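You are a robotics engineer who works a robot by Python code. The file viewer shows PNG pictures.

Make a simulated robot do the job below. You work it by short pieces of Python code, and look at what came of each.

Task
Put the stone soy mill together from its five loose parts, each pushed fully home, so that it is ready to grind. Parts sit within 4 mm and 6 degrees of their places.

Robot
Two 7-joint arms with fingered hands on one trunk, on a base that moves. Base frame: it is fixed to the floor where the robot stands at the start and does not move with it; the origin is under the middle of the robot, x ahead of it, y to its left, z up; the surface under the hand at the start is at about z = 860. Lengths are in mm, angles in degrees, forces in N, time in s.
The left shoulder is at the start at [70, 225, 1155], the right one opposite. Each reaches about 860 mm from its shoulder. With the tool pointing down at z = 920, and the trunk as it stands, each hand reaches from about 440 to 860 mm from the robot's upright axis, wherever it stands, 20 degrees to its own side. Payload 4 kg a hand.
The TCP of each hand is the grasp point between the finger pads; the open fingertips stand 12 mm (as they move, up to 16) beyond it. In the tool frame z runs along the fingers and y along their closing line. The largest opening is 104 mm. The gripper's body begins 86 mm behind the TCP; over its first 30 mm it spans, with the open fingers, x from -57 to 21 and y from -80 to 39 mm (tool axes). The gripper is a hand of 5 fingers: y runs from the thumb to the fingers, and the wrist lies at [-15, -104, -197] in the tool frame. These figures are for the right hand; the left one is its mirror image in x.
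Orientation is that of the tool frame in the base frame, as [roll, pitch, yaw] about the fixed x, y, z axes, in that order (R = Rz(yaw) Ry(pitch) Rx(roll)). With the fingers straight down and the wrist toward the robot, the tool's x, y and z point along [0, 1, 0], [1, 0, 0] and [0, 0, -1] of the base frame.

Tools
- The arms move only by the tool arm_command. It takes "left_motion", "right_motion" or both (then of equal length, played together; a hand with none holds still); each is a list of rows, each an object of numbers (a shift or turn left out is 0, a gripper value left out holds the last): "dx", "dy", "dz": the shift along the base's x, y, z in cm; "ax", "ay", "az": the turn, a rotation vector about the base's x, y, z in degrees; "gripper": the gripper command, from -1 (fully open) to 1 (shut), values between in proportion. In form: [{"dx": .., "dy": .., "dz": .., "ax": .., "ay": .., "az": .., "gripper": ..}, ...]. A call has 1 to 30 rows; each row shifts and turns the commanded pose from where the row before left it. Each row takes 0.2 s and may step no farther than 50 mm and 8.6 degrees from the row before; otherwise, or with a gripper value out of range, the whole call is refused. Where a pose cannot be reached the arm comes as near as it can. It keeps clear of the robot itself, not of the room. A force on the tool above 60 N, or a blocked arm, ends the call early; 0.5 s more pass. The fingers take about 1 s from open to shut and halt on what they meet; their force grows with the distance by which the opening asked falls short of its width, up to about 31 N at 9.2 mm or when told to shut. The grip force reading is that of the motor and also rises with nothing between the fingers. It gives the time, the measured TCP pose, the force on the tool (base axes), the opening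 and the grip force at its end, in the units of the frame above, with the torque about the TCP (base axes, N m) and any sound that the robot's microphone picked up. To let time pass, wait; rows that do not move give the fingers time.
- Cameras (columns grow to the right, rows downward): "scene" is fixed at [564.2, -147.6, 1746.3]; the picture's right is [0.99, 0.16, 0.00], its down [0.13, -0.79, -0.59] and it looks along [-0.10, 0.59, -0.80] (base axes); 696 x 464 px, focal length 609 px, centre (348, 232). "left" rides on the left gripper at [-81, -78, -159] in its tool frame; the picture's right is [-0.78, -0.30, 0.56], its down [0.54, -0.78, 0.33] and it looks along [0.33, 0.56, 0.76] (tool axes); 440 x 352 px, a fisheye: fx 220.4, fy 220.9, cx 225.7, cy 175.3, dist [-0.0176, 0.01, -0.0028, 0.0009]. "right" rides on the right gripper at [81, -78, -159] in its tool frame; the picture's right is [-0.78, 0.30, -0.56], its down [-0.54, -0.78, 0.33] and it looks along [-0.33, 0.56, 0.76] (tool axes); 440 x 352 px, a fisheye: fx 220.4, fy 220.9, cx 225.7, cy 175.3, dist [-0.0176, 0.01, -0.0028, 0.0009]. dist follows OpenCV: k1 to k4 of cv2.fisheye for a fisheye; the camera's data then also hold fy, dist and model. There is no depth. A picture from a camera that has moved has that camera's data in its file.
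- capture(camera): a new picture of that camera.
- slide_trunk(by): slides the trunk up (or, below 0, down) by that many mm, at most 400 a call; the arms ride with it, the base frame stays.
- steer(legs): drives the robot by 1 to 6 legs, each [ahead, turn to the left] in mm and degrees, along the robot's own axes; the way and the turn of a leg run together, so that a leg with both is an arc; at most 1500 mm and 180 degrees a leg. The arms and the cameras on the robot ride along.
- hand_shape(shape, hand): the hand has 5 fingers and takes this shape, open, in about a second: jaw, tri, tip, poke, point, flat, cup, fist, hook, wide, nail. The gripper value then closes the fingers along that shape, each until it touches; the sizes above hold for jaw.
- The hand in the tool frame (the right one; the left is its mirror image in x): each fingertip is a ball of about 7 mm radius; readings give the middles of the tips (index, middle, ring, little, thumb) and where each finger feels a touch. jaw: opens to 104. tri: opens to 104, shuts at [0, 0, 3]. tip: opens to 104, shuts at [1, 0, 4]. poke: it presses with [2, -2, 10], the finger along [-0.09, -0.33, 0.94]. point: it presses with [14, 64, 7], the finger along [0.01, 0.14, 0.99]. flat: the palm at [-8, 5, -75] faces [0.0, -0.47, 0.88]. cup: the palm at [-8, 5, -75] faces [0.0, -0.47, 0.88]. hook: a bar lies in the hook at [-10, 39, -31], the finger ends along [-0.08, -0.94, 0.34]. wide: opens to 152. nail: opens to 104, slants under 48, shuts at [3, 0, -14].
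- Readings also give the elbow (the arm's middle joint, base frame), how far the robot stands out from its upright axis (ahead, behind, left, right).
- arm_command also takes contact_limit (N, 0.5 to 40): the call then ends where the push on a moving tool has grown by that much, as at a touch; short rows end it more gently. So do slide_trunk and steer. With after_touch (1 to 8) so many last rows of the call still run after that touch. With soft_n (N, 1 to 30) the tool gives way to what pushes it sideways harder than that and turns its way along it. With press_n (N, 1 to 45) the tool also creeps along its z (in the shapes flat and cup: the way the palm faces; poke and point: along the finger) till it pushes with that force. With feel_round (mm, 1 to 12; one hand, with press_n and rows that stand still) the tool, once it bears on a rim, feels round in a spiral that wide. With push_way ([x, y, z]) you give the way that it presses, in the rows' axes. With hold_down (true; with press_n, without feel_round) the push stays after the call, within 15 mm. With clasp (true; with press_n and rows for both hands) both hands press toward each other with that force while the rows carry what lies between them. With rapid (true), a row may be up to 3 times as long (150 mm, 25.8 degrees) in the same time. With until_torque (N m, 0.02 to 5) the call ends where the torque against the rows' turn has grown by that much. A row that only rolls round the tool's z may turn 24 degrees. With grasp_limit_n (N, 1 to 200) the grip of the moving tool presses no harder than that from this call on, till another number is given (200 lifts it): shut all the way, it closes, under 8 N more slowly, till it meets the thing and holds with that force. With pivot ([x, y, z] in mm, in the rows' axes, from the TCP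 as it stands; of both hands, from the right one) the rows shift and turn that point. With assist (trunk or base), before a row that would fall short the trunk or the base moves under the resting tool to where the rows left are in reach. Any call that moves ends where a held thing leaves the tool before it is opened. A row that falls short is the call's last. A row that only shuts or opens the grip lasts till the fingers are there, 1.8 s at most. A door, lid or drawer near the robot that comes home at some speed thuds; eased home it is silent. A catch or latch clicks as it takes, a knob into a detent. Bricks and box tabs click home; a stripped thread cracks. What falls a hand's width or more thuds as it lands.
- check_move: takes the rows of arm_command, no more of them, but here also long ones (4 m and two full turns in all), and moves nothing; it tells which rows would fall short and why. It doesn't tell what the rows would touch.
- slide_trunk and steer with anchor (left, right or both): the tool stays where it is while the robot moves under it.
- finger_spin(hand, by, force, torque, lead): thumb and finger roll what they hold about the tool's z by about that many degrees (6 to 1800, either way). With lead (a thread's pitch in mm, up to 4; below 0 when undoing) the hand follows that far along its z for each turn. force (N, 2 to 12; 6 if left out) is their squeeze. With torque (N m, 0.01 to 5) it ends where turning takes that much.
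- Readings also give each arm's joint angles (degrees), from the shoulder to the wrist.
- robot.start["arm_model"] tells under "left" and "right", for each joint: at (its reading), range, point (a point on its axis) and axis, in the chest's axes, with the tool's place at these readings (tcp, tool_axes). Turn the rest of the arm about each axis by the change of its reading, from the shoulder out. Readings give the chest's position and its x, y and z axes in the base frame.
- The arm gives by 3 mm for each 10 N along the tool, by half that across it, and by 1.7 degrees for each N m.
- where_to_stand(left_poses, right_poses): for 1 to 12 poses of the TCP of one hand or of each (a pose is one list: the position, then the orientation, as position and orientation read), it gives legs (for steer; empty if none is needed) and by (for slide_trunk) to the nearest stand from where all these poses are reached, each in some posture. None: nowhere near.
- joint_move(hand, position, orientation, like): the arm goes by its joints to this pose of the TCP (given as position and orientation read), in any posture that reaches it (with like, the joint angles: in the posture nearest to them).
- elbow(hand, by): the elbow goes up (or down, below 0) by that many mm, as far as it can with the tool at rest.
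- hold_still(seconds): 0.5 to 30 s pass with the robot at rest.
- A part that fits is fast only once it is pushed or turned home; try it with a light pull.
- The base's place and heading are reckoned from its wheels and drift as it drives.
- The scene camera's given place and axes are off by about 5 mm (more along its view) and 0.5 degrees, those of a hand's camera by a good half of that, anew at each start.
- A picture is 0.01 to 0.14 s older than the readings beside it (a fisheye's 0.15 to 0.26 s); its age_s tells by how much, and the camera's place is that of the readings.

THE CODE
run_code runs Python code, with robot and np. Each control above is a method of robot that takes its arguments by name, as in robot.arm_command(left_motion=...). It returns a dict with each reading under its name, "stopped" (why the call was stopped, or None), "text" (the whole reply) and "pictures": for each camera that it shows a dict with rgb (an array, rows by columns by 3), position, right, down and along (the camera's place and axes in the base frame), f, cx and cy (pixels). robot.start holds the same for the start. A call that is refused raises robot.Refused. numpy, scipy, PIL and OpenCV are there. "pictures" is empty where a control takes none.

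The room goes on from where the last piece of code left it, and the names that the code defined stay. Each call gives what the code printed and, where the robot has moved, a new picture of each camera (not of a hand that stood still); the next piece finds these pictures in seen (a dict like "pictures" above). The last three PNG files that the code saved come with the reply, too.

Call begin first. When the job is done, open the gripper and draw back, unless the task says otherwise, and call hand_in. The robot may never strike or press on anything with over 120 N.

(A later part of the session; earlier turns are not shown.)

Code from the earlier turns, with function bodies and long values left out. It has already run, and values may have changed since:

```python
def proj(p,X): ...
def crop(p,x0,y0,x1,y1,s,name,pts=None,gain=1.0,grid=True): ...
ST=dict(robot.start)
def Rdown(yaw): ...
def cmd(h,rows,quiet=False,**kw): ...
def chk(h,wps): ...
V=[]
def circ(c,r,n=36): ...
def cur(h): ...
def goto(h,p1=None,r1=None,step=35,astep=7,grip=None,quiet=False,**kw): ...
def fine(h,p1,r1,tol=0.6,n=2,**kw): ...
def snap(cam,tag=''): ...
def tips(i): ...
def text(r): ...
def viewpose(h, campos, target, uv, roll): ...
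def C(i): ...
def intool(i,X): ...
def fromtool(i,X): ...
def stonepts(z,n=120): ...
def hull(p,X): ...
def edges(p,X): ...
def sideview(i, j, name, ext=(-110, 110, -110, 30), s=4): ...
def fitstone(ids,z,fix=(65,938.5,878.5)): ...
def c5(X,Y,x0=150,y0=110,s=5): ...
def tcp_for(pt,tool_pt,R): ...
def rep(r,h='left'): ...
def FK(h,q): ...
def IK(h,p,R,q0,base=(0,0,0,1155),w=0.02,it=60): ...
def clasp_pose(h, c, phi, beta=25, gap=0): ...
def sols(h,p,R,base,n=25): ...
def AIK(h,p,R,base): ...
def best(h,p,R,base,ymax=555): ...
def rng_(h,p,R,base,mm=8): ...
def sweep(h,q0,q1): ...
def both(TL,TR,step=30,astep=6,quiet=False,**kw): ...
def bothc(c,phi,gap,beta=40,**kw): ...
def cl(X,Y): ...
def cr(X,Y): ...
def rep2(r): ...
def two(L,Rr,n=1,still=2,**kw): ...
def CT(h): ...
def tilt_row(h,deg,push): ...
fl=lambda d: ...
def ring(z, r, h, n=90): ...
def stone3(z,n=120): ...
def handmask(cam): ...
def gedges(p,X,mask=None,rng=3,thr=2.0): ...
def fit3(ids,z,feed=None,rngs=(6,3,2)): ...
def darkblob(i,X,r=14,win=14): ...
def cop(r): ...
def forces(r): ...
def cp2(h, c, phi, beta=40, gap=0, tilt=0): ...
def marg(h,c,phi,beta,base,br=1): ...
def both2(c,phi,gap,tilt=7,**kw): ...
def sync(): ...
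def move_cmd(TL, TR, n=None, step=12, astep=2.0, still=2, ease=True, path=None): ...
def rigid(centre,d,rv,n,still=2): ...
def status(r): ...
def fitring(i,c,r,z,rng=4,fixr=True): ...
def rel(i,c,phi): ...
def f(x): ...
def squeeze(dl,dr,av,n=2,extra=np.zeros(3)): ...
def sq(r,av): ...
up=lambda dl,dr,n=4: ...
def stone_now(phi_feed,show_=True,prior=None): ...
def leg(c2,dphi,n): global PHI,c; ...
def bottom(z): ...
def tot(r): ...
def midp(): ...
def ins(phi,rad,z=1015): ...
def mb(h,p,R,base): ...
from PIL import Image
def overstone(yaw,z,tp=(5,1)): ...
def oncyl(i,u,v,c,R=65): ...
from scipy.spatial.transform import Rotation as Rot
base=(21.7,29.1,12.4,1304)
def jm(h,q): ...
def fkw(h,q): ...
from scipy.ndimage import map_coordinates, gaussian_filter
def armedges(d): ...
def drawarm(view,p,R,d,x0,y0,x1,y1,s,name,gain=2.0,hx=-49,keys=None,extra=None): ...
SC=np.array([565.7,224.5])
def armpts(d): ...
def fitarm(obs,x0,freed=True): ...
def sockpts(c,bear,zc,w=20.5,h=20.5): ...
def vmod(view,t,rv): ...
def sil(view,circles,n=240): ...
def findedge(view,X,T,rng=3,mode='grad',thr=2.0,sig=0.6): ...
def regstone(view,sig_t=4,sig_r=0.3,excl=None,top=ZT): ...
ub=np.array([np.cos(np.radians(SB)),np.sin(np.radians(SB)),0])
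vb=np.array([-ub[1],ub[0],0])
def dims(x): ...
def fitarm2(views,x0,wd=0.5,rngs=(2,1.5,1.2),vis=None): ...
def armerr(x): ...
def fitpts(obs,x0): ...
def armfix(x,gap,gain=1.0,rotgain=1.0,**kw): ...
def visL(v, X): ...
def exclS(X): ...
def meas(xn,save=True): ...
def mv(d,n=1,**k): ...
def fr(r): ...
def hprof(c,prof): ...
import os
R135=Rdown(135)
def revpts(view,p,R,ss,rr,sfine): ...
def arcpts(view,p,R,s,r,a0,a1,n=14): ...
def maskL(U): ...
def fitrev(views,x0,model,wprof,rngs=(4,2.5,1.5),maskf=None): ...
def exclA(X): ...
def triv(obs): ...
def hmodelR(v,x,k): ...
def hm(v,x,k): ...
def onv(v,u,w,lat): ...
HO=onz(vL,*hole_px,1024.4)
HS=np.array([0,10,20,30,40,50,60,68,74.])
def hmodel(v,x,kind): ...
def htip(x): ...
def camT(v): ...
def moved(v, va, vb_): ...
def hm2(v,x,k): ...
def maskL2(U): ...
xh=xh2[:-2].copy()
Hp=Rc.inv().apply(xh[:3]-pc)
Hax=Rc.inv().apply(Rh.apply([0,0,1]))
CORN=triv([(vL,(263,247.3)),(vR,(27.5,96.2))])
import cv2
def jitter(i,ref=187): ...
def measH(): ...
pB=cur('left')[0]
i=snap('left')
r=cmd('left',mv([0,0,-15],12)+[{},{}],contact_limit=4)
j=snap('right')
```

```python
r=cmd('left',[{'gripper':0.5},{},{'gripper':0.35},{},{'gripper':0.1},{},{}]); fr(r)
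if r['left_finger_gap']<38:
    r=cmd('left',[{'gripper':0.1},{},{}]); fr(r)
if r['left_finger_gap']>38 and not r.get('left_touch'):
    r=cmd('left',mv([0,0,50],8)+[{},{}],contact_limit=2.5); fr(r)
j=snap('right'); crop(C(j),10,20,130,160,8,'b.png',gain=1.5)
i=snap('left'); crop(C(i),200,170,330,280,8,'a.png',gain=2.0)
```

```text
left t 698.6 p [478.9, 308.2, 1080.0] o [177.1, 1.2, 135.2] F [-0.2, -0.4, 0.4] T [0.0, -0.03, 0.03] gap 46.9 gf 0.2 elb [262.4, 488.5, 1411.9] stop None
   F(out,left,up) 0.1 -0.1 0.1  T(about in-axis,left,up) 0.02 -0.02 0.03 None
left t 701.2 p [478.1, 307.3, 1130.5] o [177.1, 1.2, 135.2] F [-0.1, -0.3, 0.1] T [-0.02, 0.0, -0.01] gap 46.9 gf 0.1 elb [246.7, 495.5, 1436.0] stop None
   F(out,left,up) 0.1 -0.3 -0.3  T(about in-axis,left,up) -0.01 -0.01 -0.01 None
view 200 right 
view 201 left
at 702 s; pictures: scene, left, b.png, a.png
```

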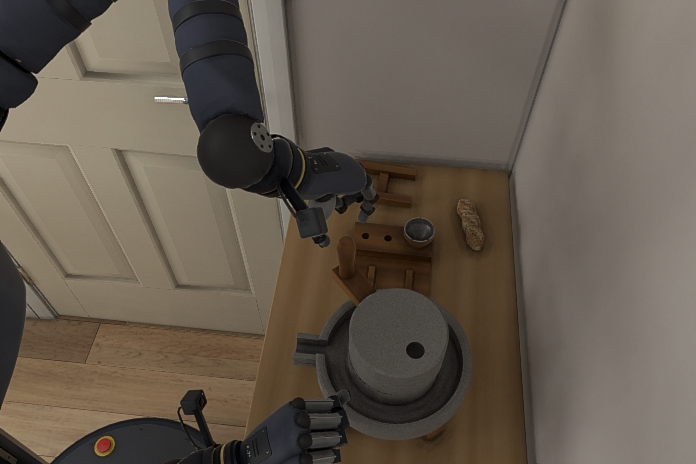

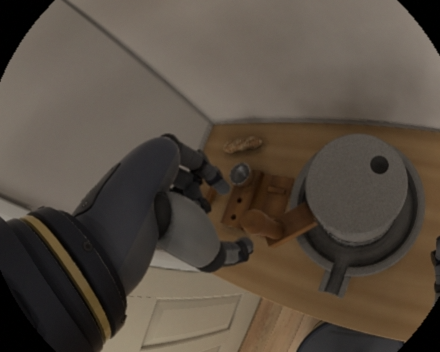

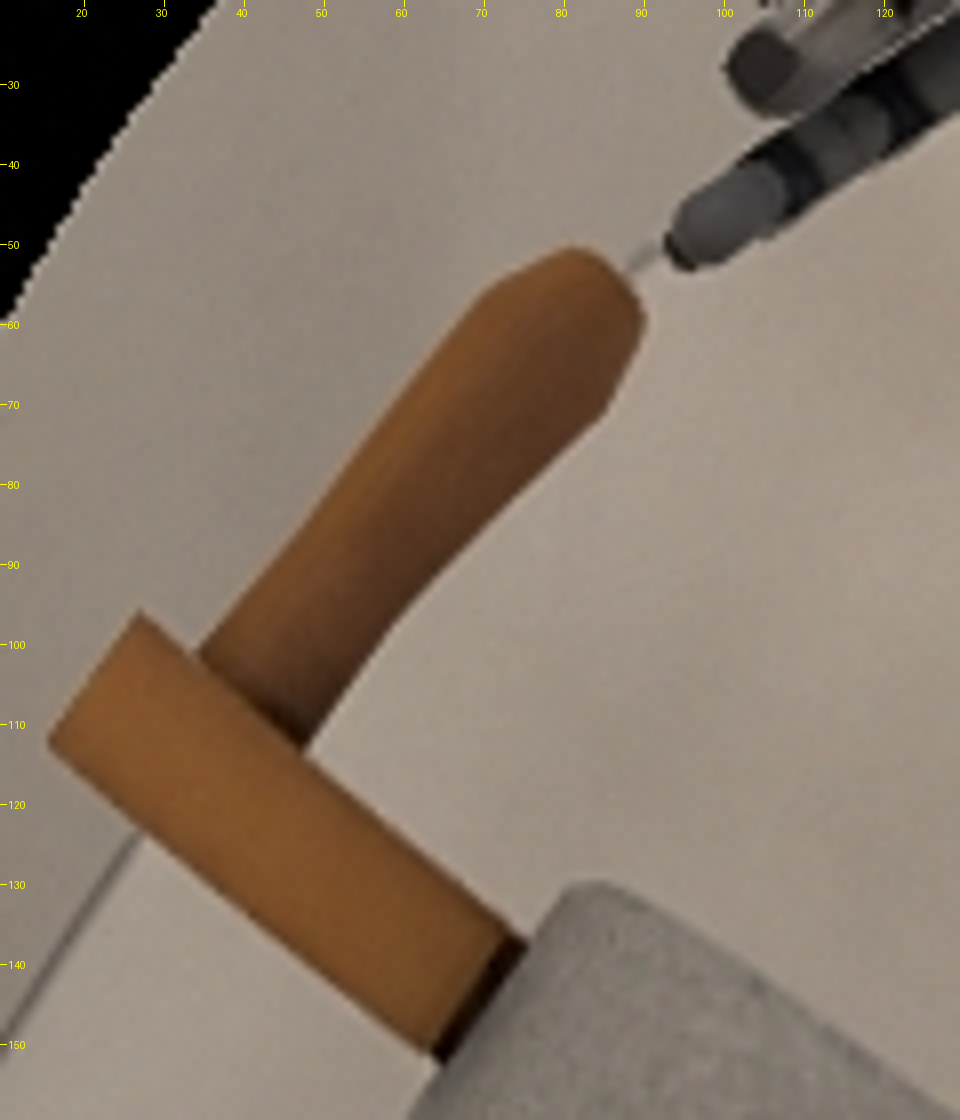

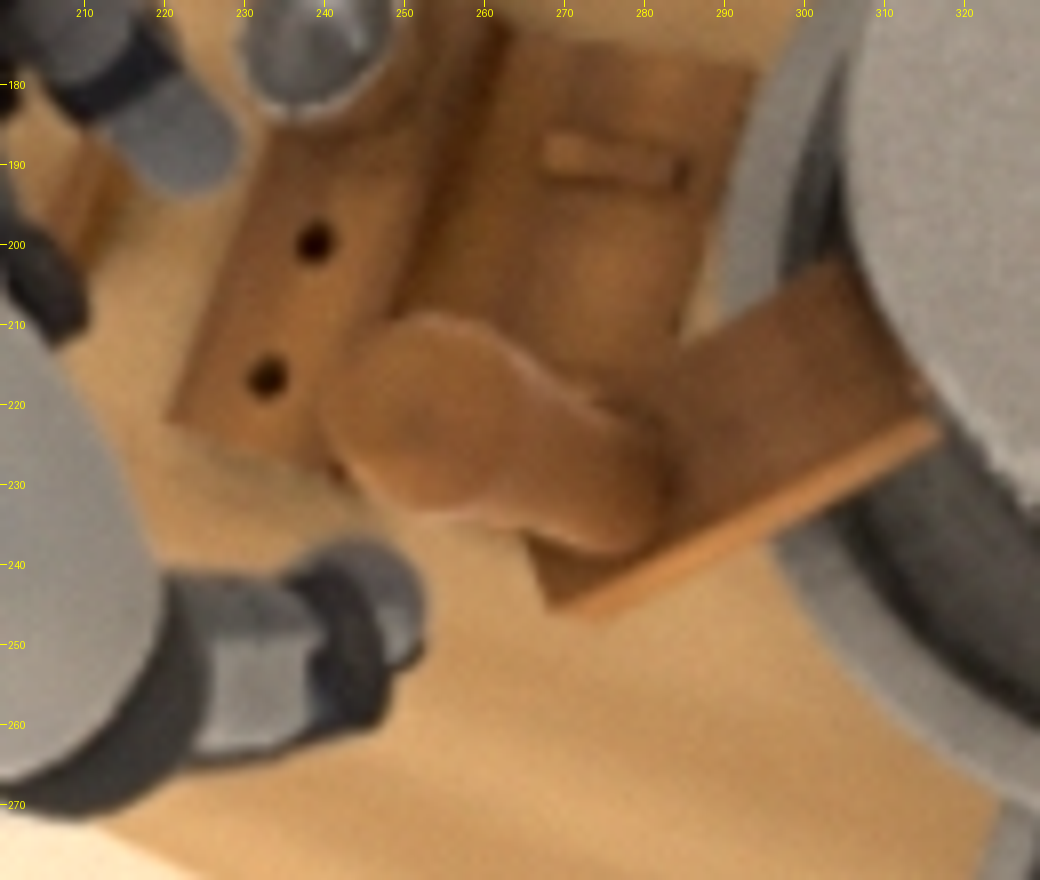

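```python
vL,a,m,n=regstone(C(201),excl=exclA); vR,b,m2,n2=regstone(C(200),excl=exclA)
x0=xh.copy(); x0[:3]=HO+[-0.4,0.4,0]; x0[3:5]=0
def hm3(v,x,k):
    p=x[:3]; R=Rot.from_euler('xy',x[3:5],degrees=True); rr=x[7:]
    if k=='R': L=[revpts(v,p,R,HS,rr,np.linspace(3,70,30)),arcpts(v,p,R,74,rr[-1],-50,50,6)]
    else: L=[revpts(v,p,R,HS,rr,np.linspace(2,68,28)),arcpts(v,p,R,0,rr[0],-70,70,14),arcpts(v,p,R,74,rr[-1],120,240,8)]
    return np.vstack([a for a,b in L]),np.vstack([b for a,b in L])
xs,m,n=fitrev([(vL,'L'),(vR,'R')],x0,hm3,4,rngs=(3,2,1.2)); print(xs[:5],m,n,a[:3])
TOP=xs[:3]+Rot.from_euler('xy',xs[3:5],degrees=True).apply([0,0,74])-a[:3]; print('top in reading frame',TOP)
r=cmd('left',[{'gripper':1},{},{}],grasp_limit_n=15); print(r['left_fingertips'])
goto('left',TOP+[0,0,22],R135,step=8)
for tilt in (25,32,40):
  for yaw in (110,133,150):
    Rp=Rot.from_rotvec(np.radians(tilt)*vb)*Rdown(yaw)
    pe=np.array([*SC,1012])+(135+12)*ub
    print(tilt,yaw,Rp.apply([0,0,1])@ub,mb('left',pe,Rp,base),mb('left',pe+25*ub+[0,0,20],Rp,base))
```

```text
[ 483.15  308.99 1025.71   -2.7    -0.42] 0.24160394141731195 [62, 66] [ 0.07 -0.63  2.87]
top in reading frame [ 482.54  313.1  1096.76]
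left t 705.4 p [478.1, 307.3, 1130.5] o [177.1, 1.2, 135.2] F [0.4, 0.1, 0.4] T [0.0, -0.04, 0.02] gap 0.2 gf 15.3 elb [246.7, 495.5, 1436.0] stop None
[[-2.3, 2.4, 3.9], [8.0, -3.4, -52.1], [24.9, -7.5, -59.9], [35.9, -7.7, -66.0], [0.6, -6.1, 3.6]]
left t 706.4 p [483.2, 312.1, 1119.4] o [179.9, 0.3, 134.9] F [-0.1, -0.5, -0.7] T [0.0, 0.04, -0.02] gap 0.2 gf 15.1 elb [249.1, 498.1, 1431.2] stop None
   cam-derived [ 482.3   312.49 1119.46] [179.83   0.2  134.75]
25 110 -0.42261826174069955 [16.1   9.46  7.72 -4.11] [12.86 12.86 12.86 -0.56]
25 133 -0.42261826174069944 [15.22  9.84  5.94  5.22] [11.57 11.57 10.49  7.42]
25 150 -0.4226182617406994 [17.12 17.12  3.63  3.63] [13.25 13.25 10.02 10.02]
32 110 -0.5299192642332051 [16.58 12.32  3.47  4.77] [13.42 13.42 10.19  7.43]
32 133 -0.5299192642332049 [14.54  4.23  2.23 -3.2 ] [11.02  8.51  9.6  -0.3 ]
32 150 -0.5299192642332049 [15.55 15.46  1.01  5.28] [11.85 11.85  7.37 10.48]
40 110 -0.6427876096865394 [18.02 18.02  2.56  3.93] [14.91 14.91  6.45 10.83]
40 133 -0.6427876096865394 [14.66  3.03  4.88 -4.74] [11.26  8.33  5.47 -1.61]
40 150 -0.6427876096865393 [14.6   7.87  4.    0.91] [11.06 11.06  4.83  3.59]
at 706 s; pictures: scene, left
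```

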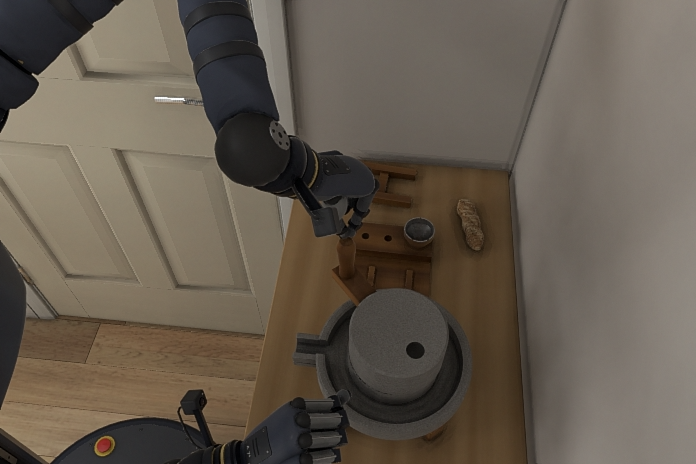

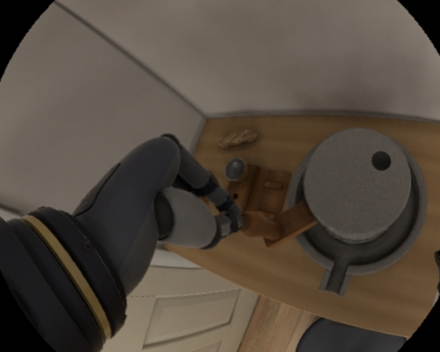

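```python
r=cmd('left',mv([0,0,-18],12)+[{},{}],contact_limit=3); fr(r)
j=snap('right'); crop(C(j),10,20,130,160,7,'a.png',gain=1.5)
z0=cur('left')[0][2]
for k in range(5):
    r=cmd('left',mv([0,0,-1.0])+[{},{}],quiet=True); print(round(z0-cur('left')[0][2],1),end=''); fr(r)
    if r['left_mean force'][2]>7.5 or r['stopped']: break
j=snap('right'); crop(C(j),10,20,130,160,7,'b.png',gain=1.5)
r=cmd('left',mv([0,0,6],2)+mv([0,0,24],3)+[{},{}]); fr(r)
j=snap('right'); crop(C(j),10,20,130,160,7,'c.png',gain=1.5)
```

```text
left t 708.5 p [484.3, 311.9, 1111.7] o [179.9, 0.4, 134.7] F [-0.1, -0.1, 0.7] T [0.0, 0.0, -0.01] gap 0.2 gf 15.4 elb [251.2, 495.0, 1424.4] stop stopped in row 8 (left hand): the force on the tool changed by as much as was asked; the commanded pose now lies on the row's line, as far along as the tool got
   F(out,left,up) -0.0 -0.1 0.7  T(about in-axis,left,up) 0.00 0.00 -0.01 None
view 202 right 
0.3   F(out,left,up) -0.2 0.1 2.5  T(about in-axis,left,up) 0.03 -0.03 -0.01 None
0.4   F(out,left,up) -0.3 0.6 2.9  T(about in-axis,left,up) -0.02 0.02 -0.01 None
1.4   F(out,left,up) 0.0 0.9 6.3  T(about in-axis,left,up) -0.05 0.05 -0.01 None
1.5   F(out,left,up) 0.0 0.4 5.7  T(about in-axis,left,up) -0.03 0.01 0.00 None
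1.7   F(out,left,up) -0.1 0.5 8.0  T(about in-axis,left,up) -0.07 -0.03 -0.01 None
view 203 right 
left t 714.7 p [481.9, 311.0, 1135.4] o [179.9, 0.2, 134.7] F [0.3, -0.1, 0.2] T [0.02, 0.0, 0.02] gap 0.2 gf 15.1 elb [241.8, 496.6, 1435.9] stop None
   F(out,left,up) 0.2 -0.5 0.5  T(about in-axis,left,up) 0.01 0.01 0.02 None
view 204 right
at 715 s; pictures: scene, left, a.png, b.png, c.png
```

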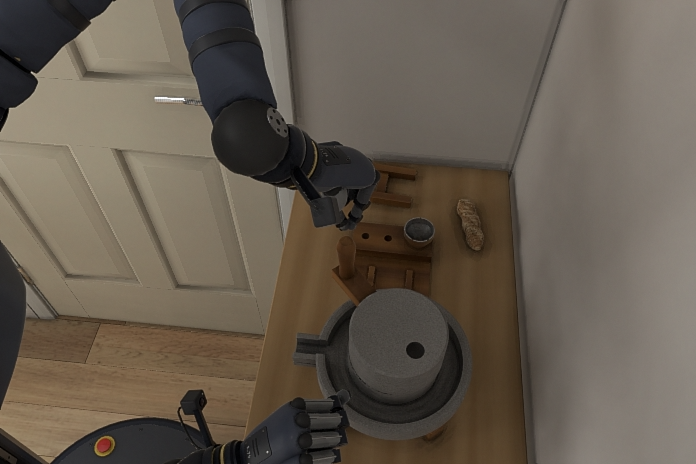

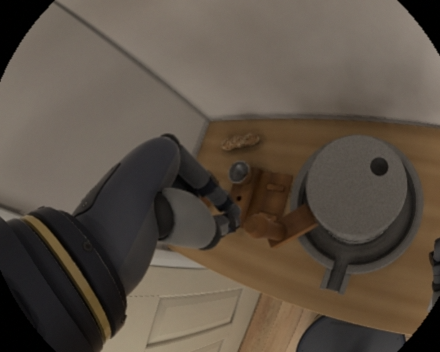

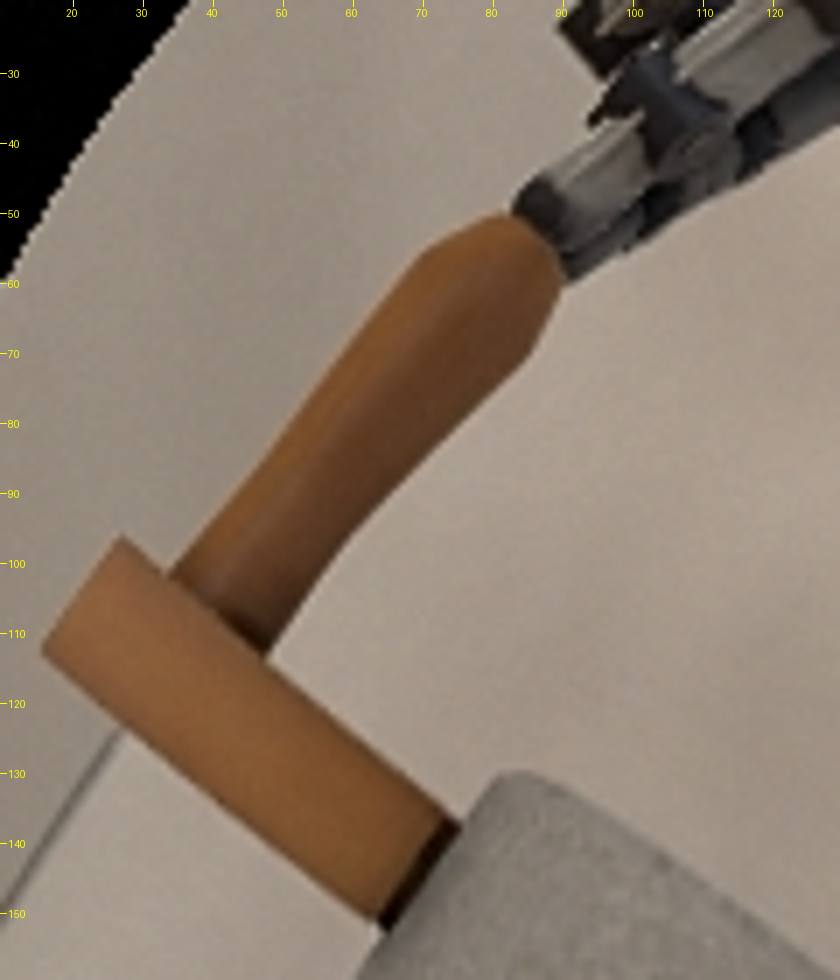

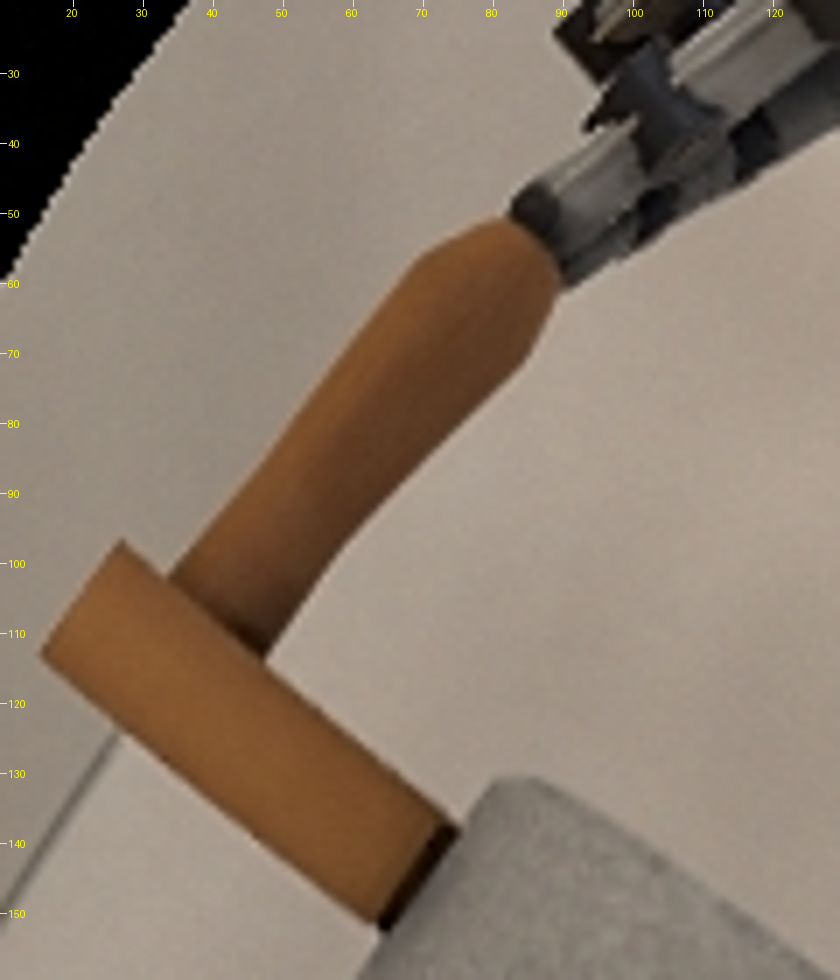

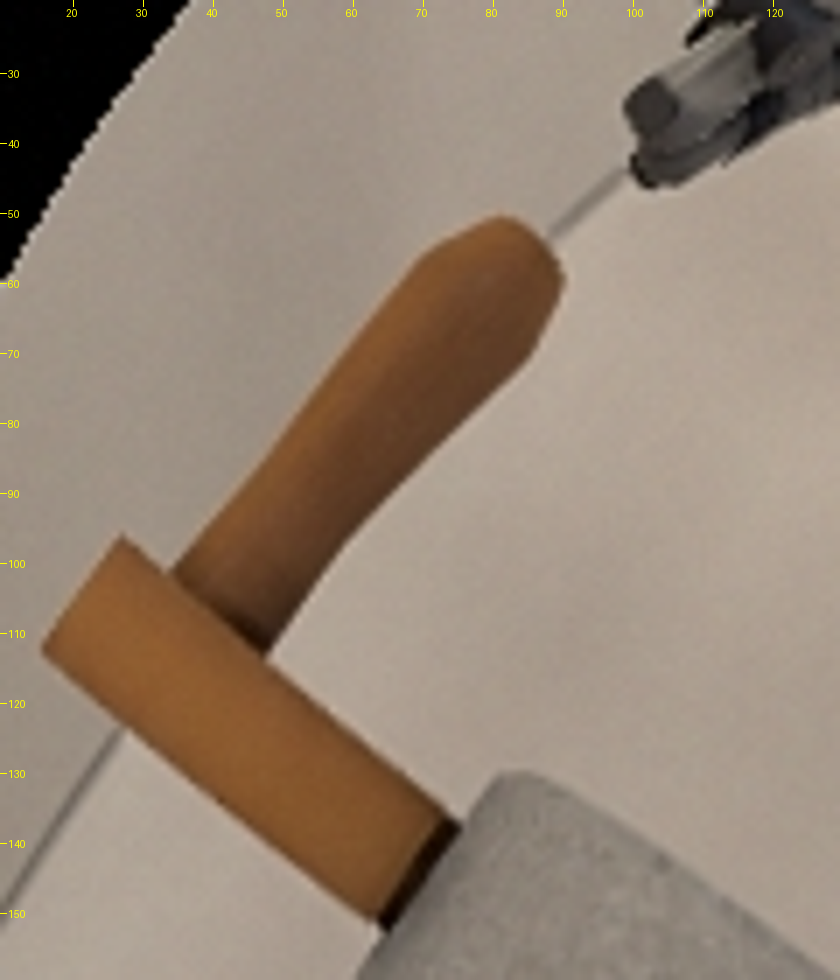

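```python
print(ST['left_joint angles'])
for tilt,yaw in ((28,110),(25,133),(28,150),(22,120)):
    Rp=Rot.from_rotvec(np.radians(tilt)*vb)*Rdown(yaw)
    c0=np.array([*SC,0])+0.6*vb
    wp=[(c0+170*ub+[0,0,1135],Rdown(yaw)),(c0+172*ub+[0,0,1060],Rot.from_rotvec(np.radians(tilt*.6)*vb)*Rdown(yaw)),(c0+165*ub+[0,0,1015],Rp),(c0+138*ub+[0,0,1015],Rp)]
    print(tilt,yaw); o=chk('left',wp)
```

```text
[120.3, 37.0, -119.4, 120.4, -109.2, 83.5, -64.7]
28 110
every row is in reach
left fingertips at the last pose, as now bent (base frame): [[477.0, 323.0, 1013.0], [450.0, 352.0, 1062.0], [440.0, 367.0, 1061.0], [434.0, 379.0, 1061.0], [468.0, 325.0, 1011.0]]
25 133
every row is in reach
left fingertips at the last pose, as now bent (base frame): [[477.0, 325.0, 1013.0], [449.0, 348.0, 1064.0], [435.0, 358.0, 1064.0], [425.0, 367.0, 1064.0], [467.0, 323.0, 1012.0]]
28 150
every row is in reach
left fingertips at the last pose, as now bent (base frame): [[477.0, 325.0, 1012.0], [446.0, 347.0, 1063.0], [429.0, 354.0, 1062.0], [417.0, 360.0, 1063.0], [468.0, 322.0, 1013.0]]
22 120
every row is in reach
left fingertips at the last pose, as now bent (base frame): [[477.0, 324.0, 1013.0], [452.0, 347.0, 1066.0], [440.0, 361.0, 1066.0], [432.0, 371.0, 1067.0], [467.0, 324.0, 1012.0]]
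at 715 s; pictures: scene
```

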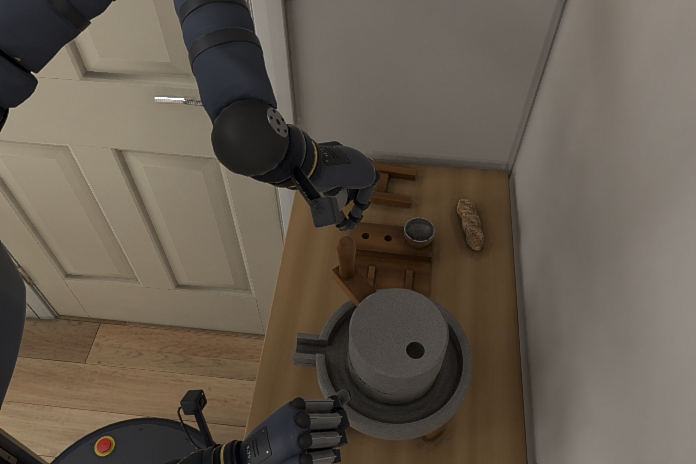

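```python
tilt,yaw=26,133
Rp=Rot.from_rotvec(np.radians(tilt)*vb)*Rdown(yaw)
wp=[(c0+172*ub+[0,0,1135],Rdown(yaw)),(c0+174*ub+[0,0,1060],Rot.from_rotvec(np.radians(tilt*.6)*vb)*Rdown(yaw)),(c0+165*ub+[0,0,1015],Rp)]
for k,(p,R) in enumerate(wp):
    r=goto('left',p,R,step=12,astep=4,**({'contact_limit':3} if k else {}))
    if r['stopped'] or r['left_elbow'][1]>600: break
print(r['left_joint angles'])
j=snap('right'); crop(C(j),0,20,130,160,7,'a.png',gain=1.5)
i=snap('left'); crop(C(i),180,130,360,290,6,'b.png',gain=1.8)
```

```text
left t 716.6 p [448.5, 350.7, 1135.6] o [179.9, -0.1, 133.3] F [0.7, -0.8, 0.4] T [0.01, 0.0, 0.0] gap 0.2 gf 15.1 elb [194.4, 535.5, 1423.3] stop None
   cam-derived [ 448.62  351.36 1134.94] [179.85  -0.17 133.28]
left t 720.1 p [446.2, 351.3, 1060.6] o [-180.0, 15.4, 132.8] F [0.2, 0.0, -0.4] T [0.01, 0.0, -0.01] gap 0.2 gf 14.4 elb [159.1, 568.9, 1352.6] stop None
   cam-derived [ 446.22  350.52 1060.73] [-179.82   15.46  132.8 ]
left t 722.5 p [453.7, 345.2, 1015.4] o [179.7, 26.3, 132.9] F [-0.3, -0.9, -0.2] T [0.0, 0.02, -0.01] gap 0.2 gf 15.1 elb [144.1, 581.3, 1307.3] stop None
   cam-derived [ 454.13  345.15 1014.09] [179.68  26.34 132.92]
[94.5, 63.2, -121.9, 131.5, -156.8, 61.9, -47.4]
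view 205 right 
view 206 left
at 724 s; pictures: scene, left, a.png, b.png
```

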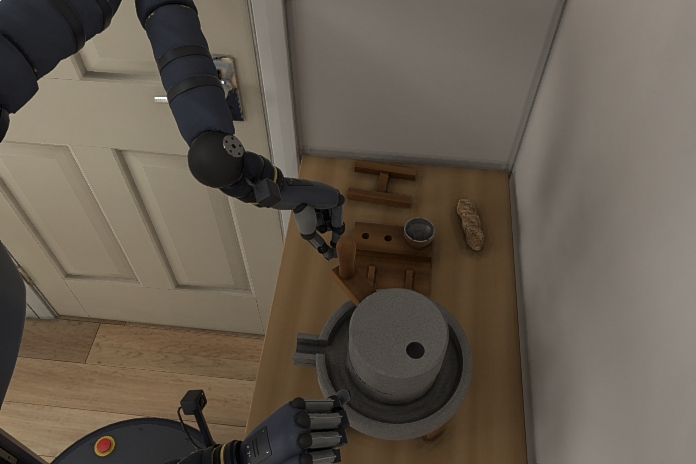

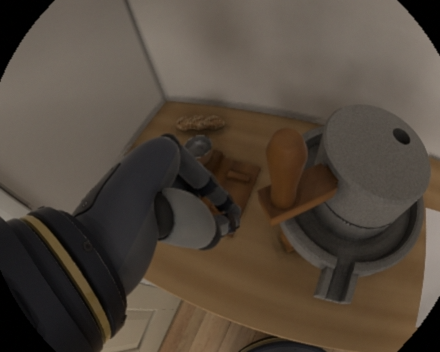

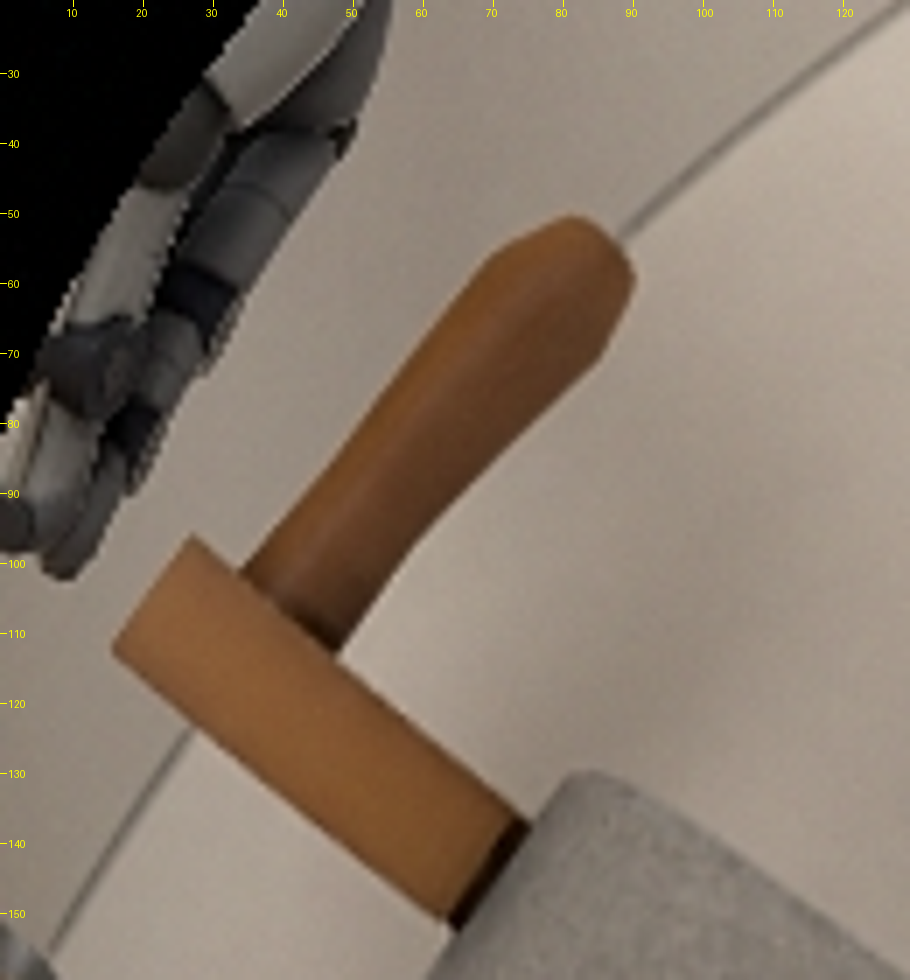

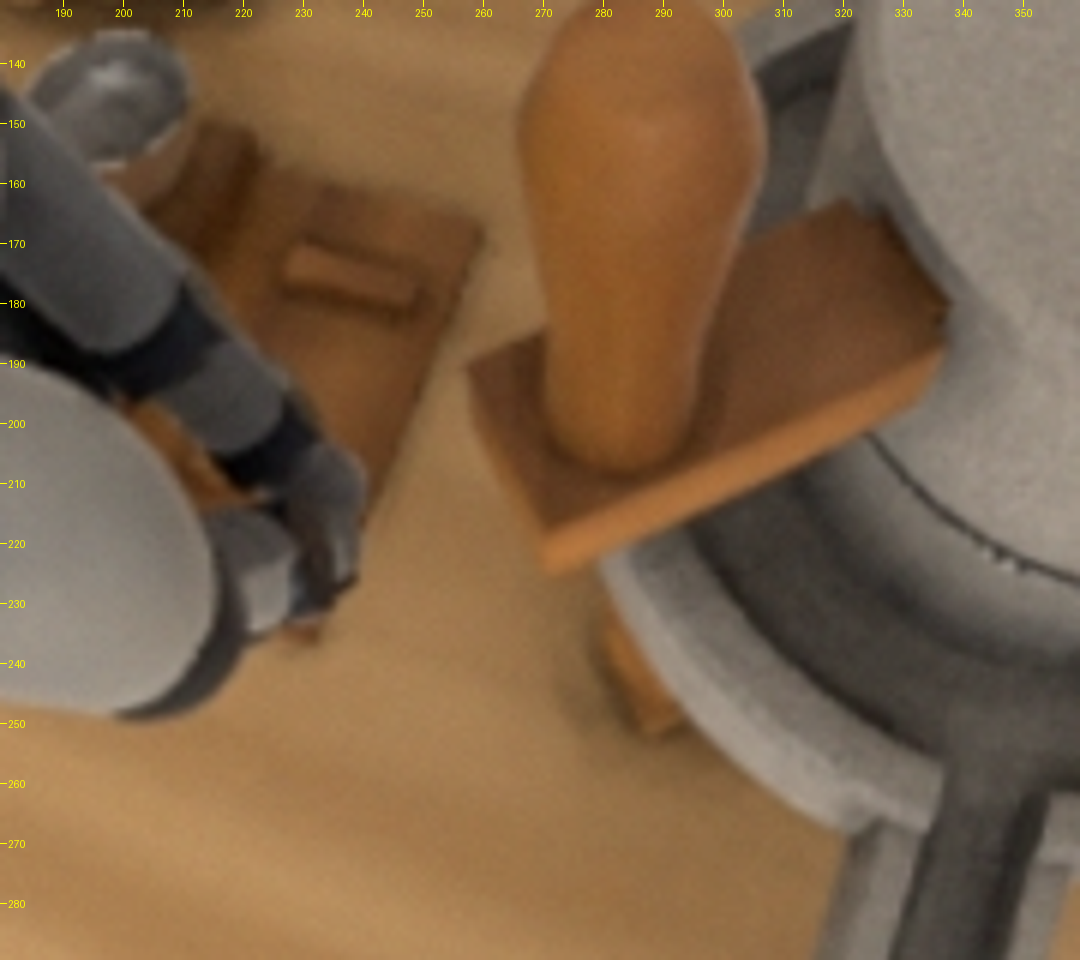

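```python
def armpos():
    j=snap('right'); vR,b,m,n=regstone(C(j),excl=exclA)
    # shoulder gap: brightness profile along the arm's side face, mid height
    s=np.arange(58,76,0.1); out=[]
    img=gaussian_filter(V[j]['rgb'].astype(float)[...,0],0.4)
    for z in (1012,1016,1020):
        X=np.array([*SC,z])+s[:,None]*ub+15*vb; uv=proj(vR,X); out.append(map_coordinates(img,[uv[:,1],uv[:,0]],order=3))
    pr=np.mean(out,0); k=pr.argmin(); hi=pr[-30:].mean(); half=(pr[k]+hi)/2
    kk=k+np.argmax(pr[k:]>half)
    return j,round(s[kk],2),round(s[k],2)
print('before',armpos())
r=cmd('left',mv([0,0,1.5]-12*ub,3)+mv(-16*ub,11)+[{},{}],contact_limit=4); fr(r); print(armpos())
pP=cur('left')[0]
for k in range(10):
    r=cmd('left',mv(-1.3*ub)+[{},{}],quiet=True); print(round((pP-cur('left')[0])@ub,1),end=''); fr(r)
    if k%2==1: print(armpos(), r['left_fingertips'][0], r['left_fingertips'][4])
    if np.array(r['left_mean force'])@ub>15.5 or r['stopped']: break
j,a_,b_=armpos(); print(a_,b_); crop(C(j),0,20,130,190,6,'a.png',gain=1.5)
i=snap('left'); crop(C(i),180,130,360,290,6,'b.png',gain=1.8)
```

```text
view 207 right 
before (207, np.float64(68.1), np.float64(65.7))
left t 727.1 p [466.7, 327.8, 1016.3] o [179.6, 26.3, 132.9] F [-2.2, 2.5, -0.2] T [-0.04, 0.01, 0.01] gap 0.2 gf 15.2 elb [170.9, 570.9, 1307.0] stop stopped in row 13 (left hand): the force on the tool changed by as much as was asked; the commanded pose now lies on the row's line, as far along as the tool got
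   F(out,left,up) 3.3 0.1 -0.2  T(about in-axis,left,up) -0.03 -0.02 0.01 None
view 208 right 
(208, np.float64(67.2), np.float64(65.7))
0.2   F(out,left,up) 4.2 0.2 1.0  T(about in-axis,left,up) 0.02 -0.03 0.00 None
-0.2   F(out,left,up) 5.6 -0.2 1.5  T(about in-axis,left,up) 0.01 0.03 0.04 None
view 209 right 
(209, np.float64(67.1), np.float64(65.6)) [-2.0, 3.5, 4.1] [2.4, -5.0, 2.0]
-0.1   F(out,left,up) 8.0 0.6 1.2  T(about in-axis,left,up) 0.05 0.02 0.05 None
-0.1   F(out,left,up) 8.5 0.7 1.4  T(about in-axis,left,up) -0.02 0.03 0.04 None
view 210 right 
(210, np.float64(67.1), np.float64(65.7)) [-2.0, 3.5, 4.1] [2.4, -5.0, 2.0]
0.9   F(out,left,up) 9.3 1.1 1.9  T(about in-axis,left,up) 0.02 0.08 0.07 None
1.6   F(out,left,up) 12.0 1.0 1.9  T(about in-axis,left,up) -0.02 0.11 0.11 None
view 211 right 
(211, np.float64(67.1), np.float64(65.7)) [-2.0, 3.5, 4.1] [2.4, -5.0, 2.0]
0.8   F(out,left,up) 15.9 0.9 2.0  T(about in-axis,left,up) 0.05 0.08 0.08 None
view 212 right 
67.3 65.8
view 213 left
at 735 s; pictures: scene, left, a.png, b.png
```

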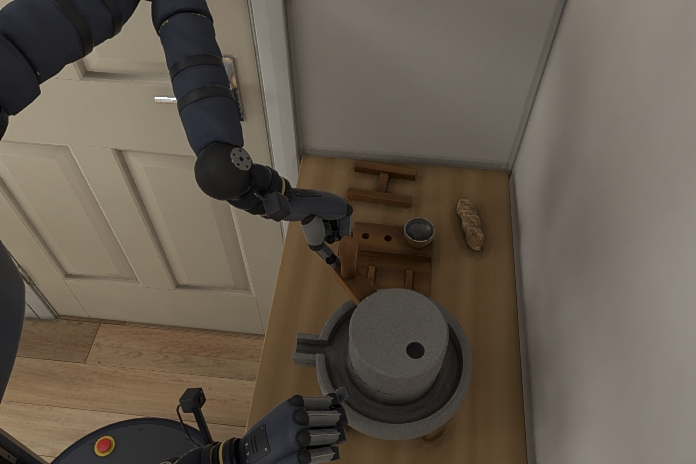

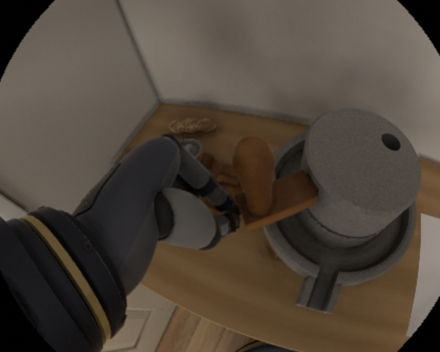

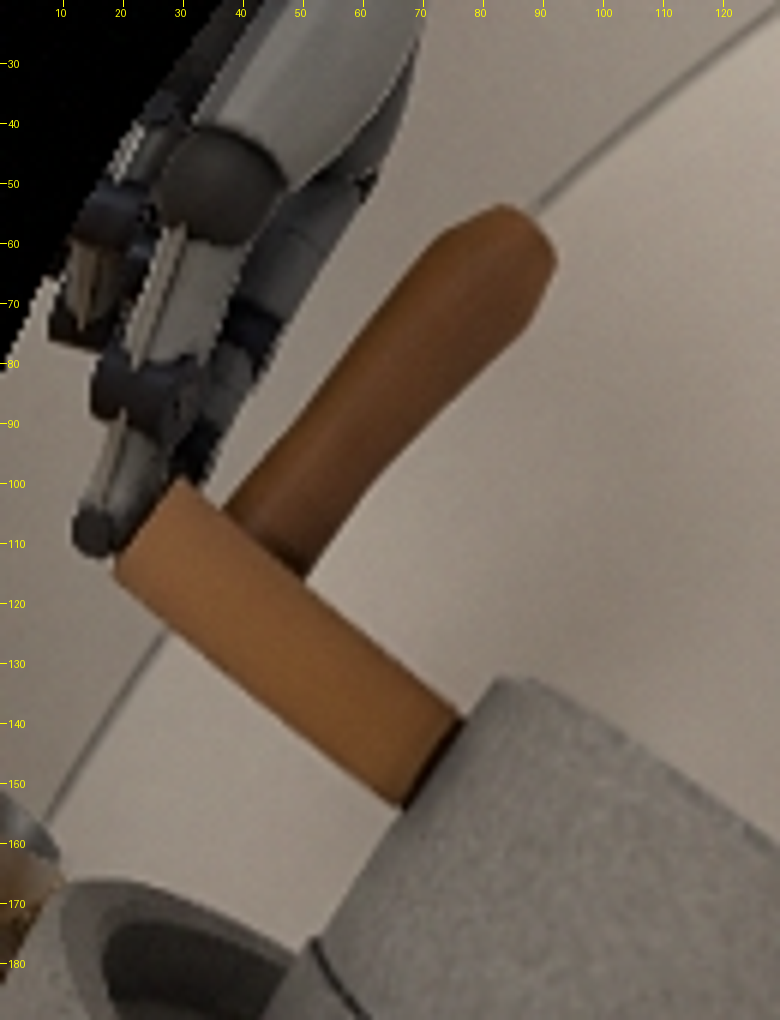

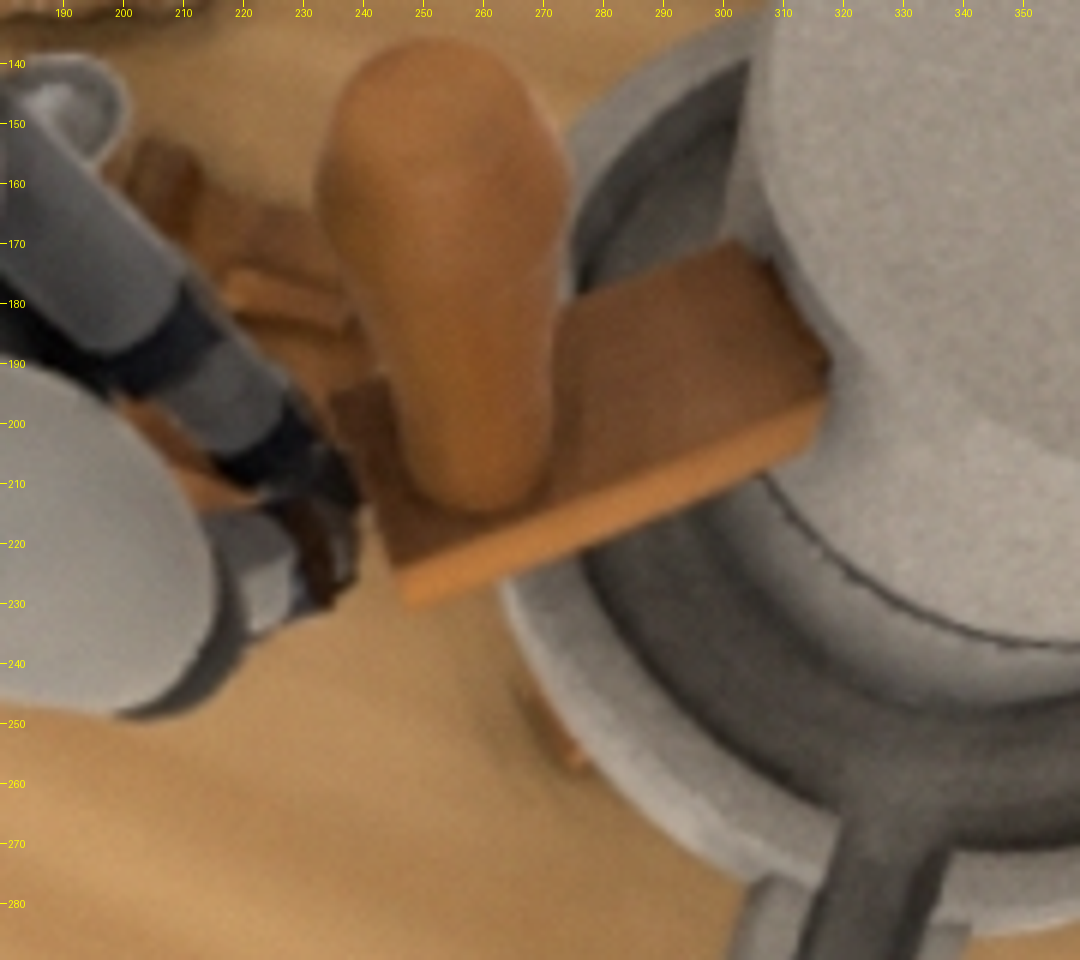

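```python
r=cmd('left',mv(12*ub,6)+mv(22*ub,4)+[{},{}]); fr(r); print(armpos())
for k,(p,R) in enumerate([(c0+176*ub+[0,0,1060],Rot.from_rotvec(np.radians(tilt*.6)*vb)*Rdown(133)),(c0+185*ub+[0,0,1135],Rdown(133))]):
    r=goto('left',p,R,step=12,astep=4)
    if r['stopped']: break
print(armpos(), r['left_joint angles'])
# funnel measurements from earlier views
for i in (181,182,183,184):
    print(i,fitring(i,np.array([577,484.]),26.5,915))
```

```text
left t 737.5 p [449.5, 345.9, 1015.4] o [179.6, 26.3, 132.8] F [-0.2, -0.3, 0.8] T [0.03, 0.0, -0.01] gap 0.2 gf 15.1 elb [138.2, 583.5, 1301.8] stop None
   F(out,left,up) 0.4 0.3 0.0  T(about in-axis,left,up) 0.02 0.02 -0.01 None
view 214 right 
(214, np.float64(67.0), np.float64(65.6))
left t 739.3 p [443.7, 352.6, 1060.8] o [-179.9, 15.4, 133.1] F [-0.1, -0.6, 0.6] T [0.02, 0.03, 0.01] gap 0.2 gf 15.3 elb [153.8, 575.1, 1339.3] stop None
   cam-derived [ 444.24  352.7  1061.33] [-179.86   15.4   133.04]
left t 741.1 p [437.3, 360.2, 1135.2] o [-179.8, 0.2, 133.0] F [0.9, 0.9, 0.5] T [0.03, -0.03, 0.04] gap 0.2 gf 14.4 elb [180.2, 551.6, 1389.7] stop None
   cam-derived [ 437.93  359.67 1134.96] [-179.81    0.2   133.04]
view 215 right 
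(215, np.float64(67.1), np.float64(65.7)) [117.5, 52.8, -114.5, 129.7, -114.3, 88.0, -72.7]
181 (array([577.01, 485.2 ]), 26.5, np.float64(0.67), 72)
182 (array([576.25, 485.91]), 26.5, np.float64(0.66), 94)
183 (array([576.47, 481.27]), 26.5, np.float64(0.61), 81)
184 (array([579.47, 484.98]), 26.5, np.float64(0.57), 88)
at 742 s; pictures: scene, left
```

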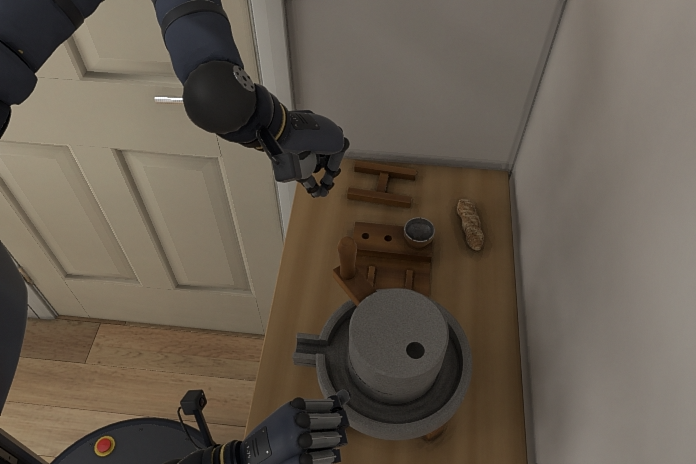

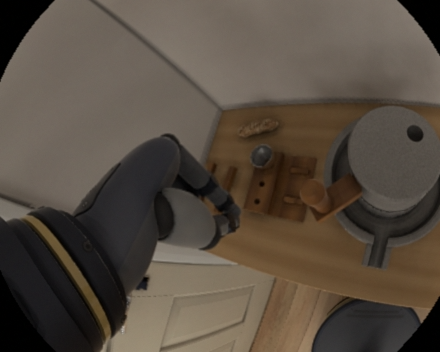

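```python
ims=[]
for i in (157,184,182,206):
    u,v=proj(C(i),np.array([577,484,905.]))[0].astype(int); crop(C(i),u-40,v-40,u+40,v+40,7,'t.png',gain=2.0); ims.append(Image.open('t.png').copy())
W_=Image.new('RGB',(1120,1120))
for k,im in enumerate(ims): W_.paste(im,((k%2)*560,(k//2)*560))
W_.save('a.png'); os.remove('t.png')
crop(C(189),345,240,390,285,20,'b.png',gain=2.0)
```

```text
at 742 s; pictures: a.png, b.png
```

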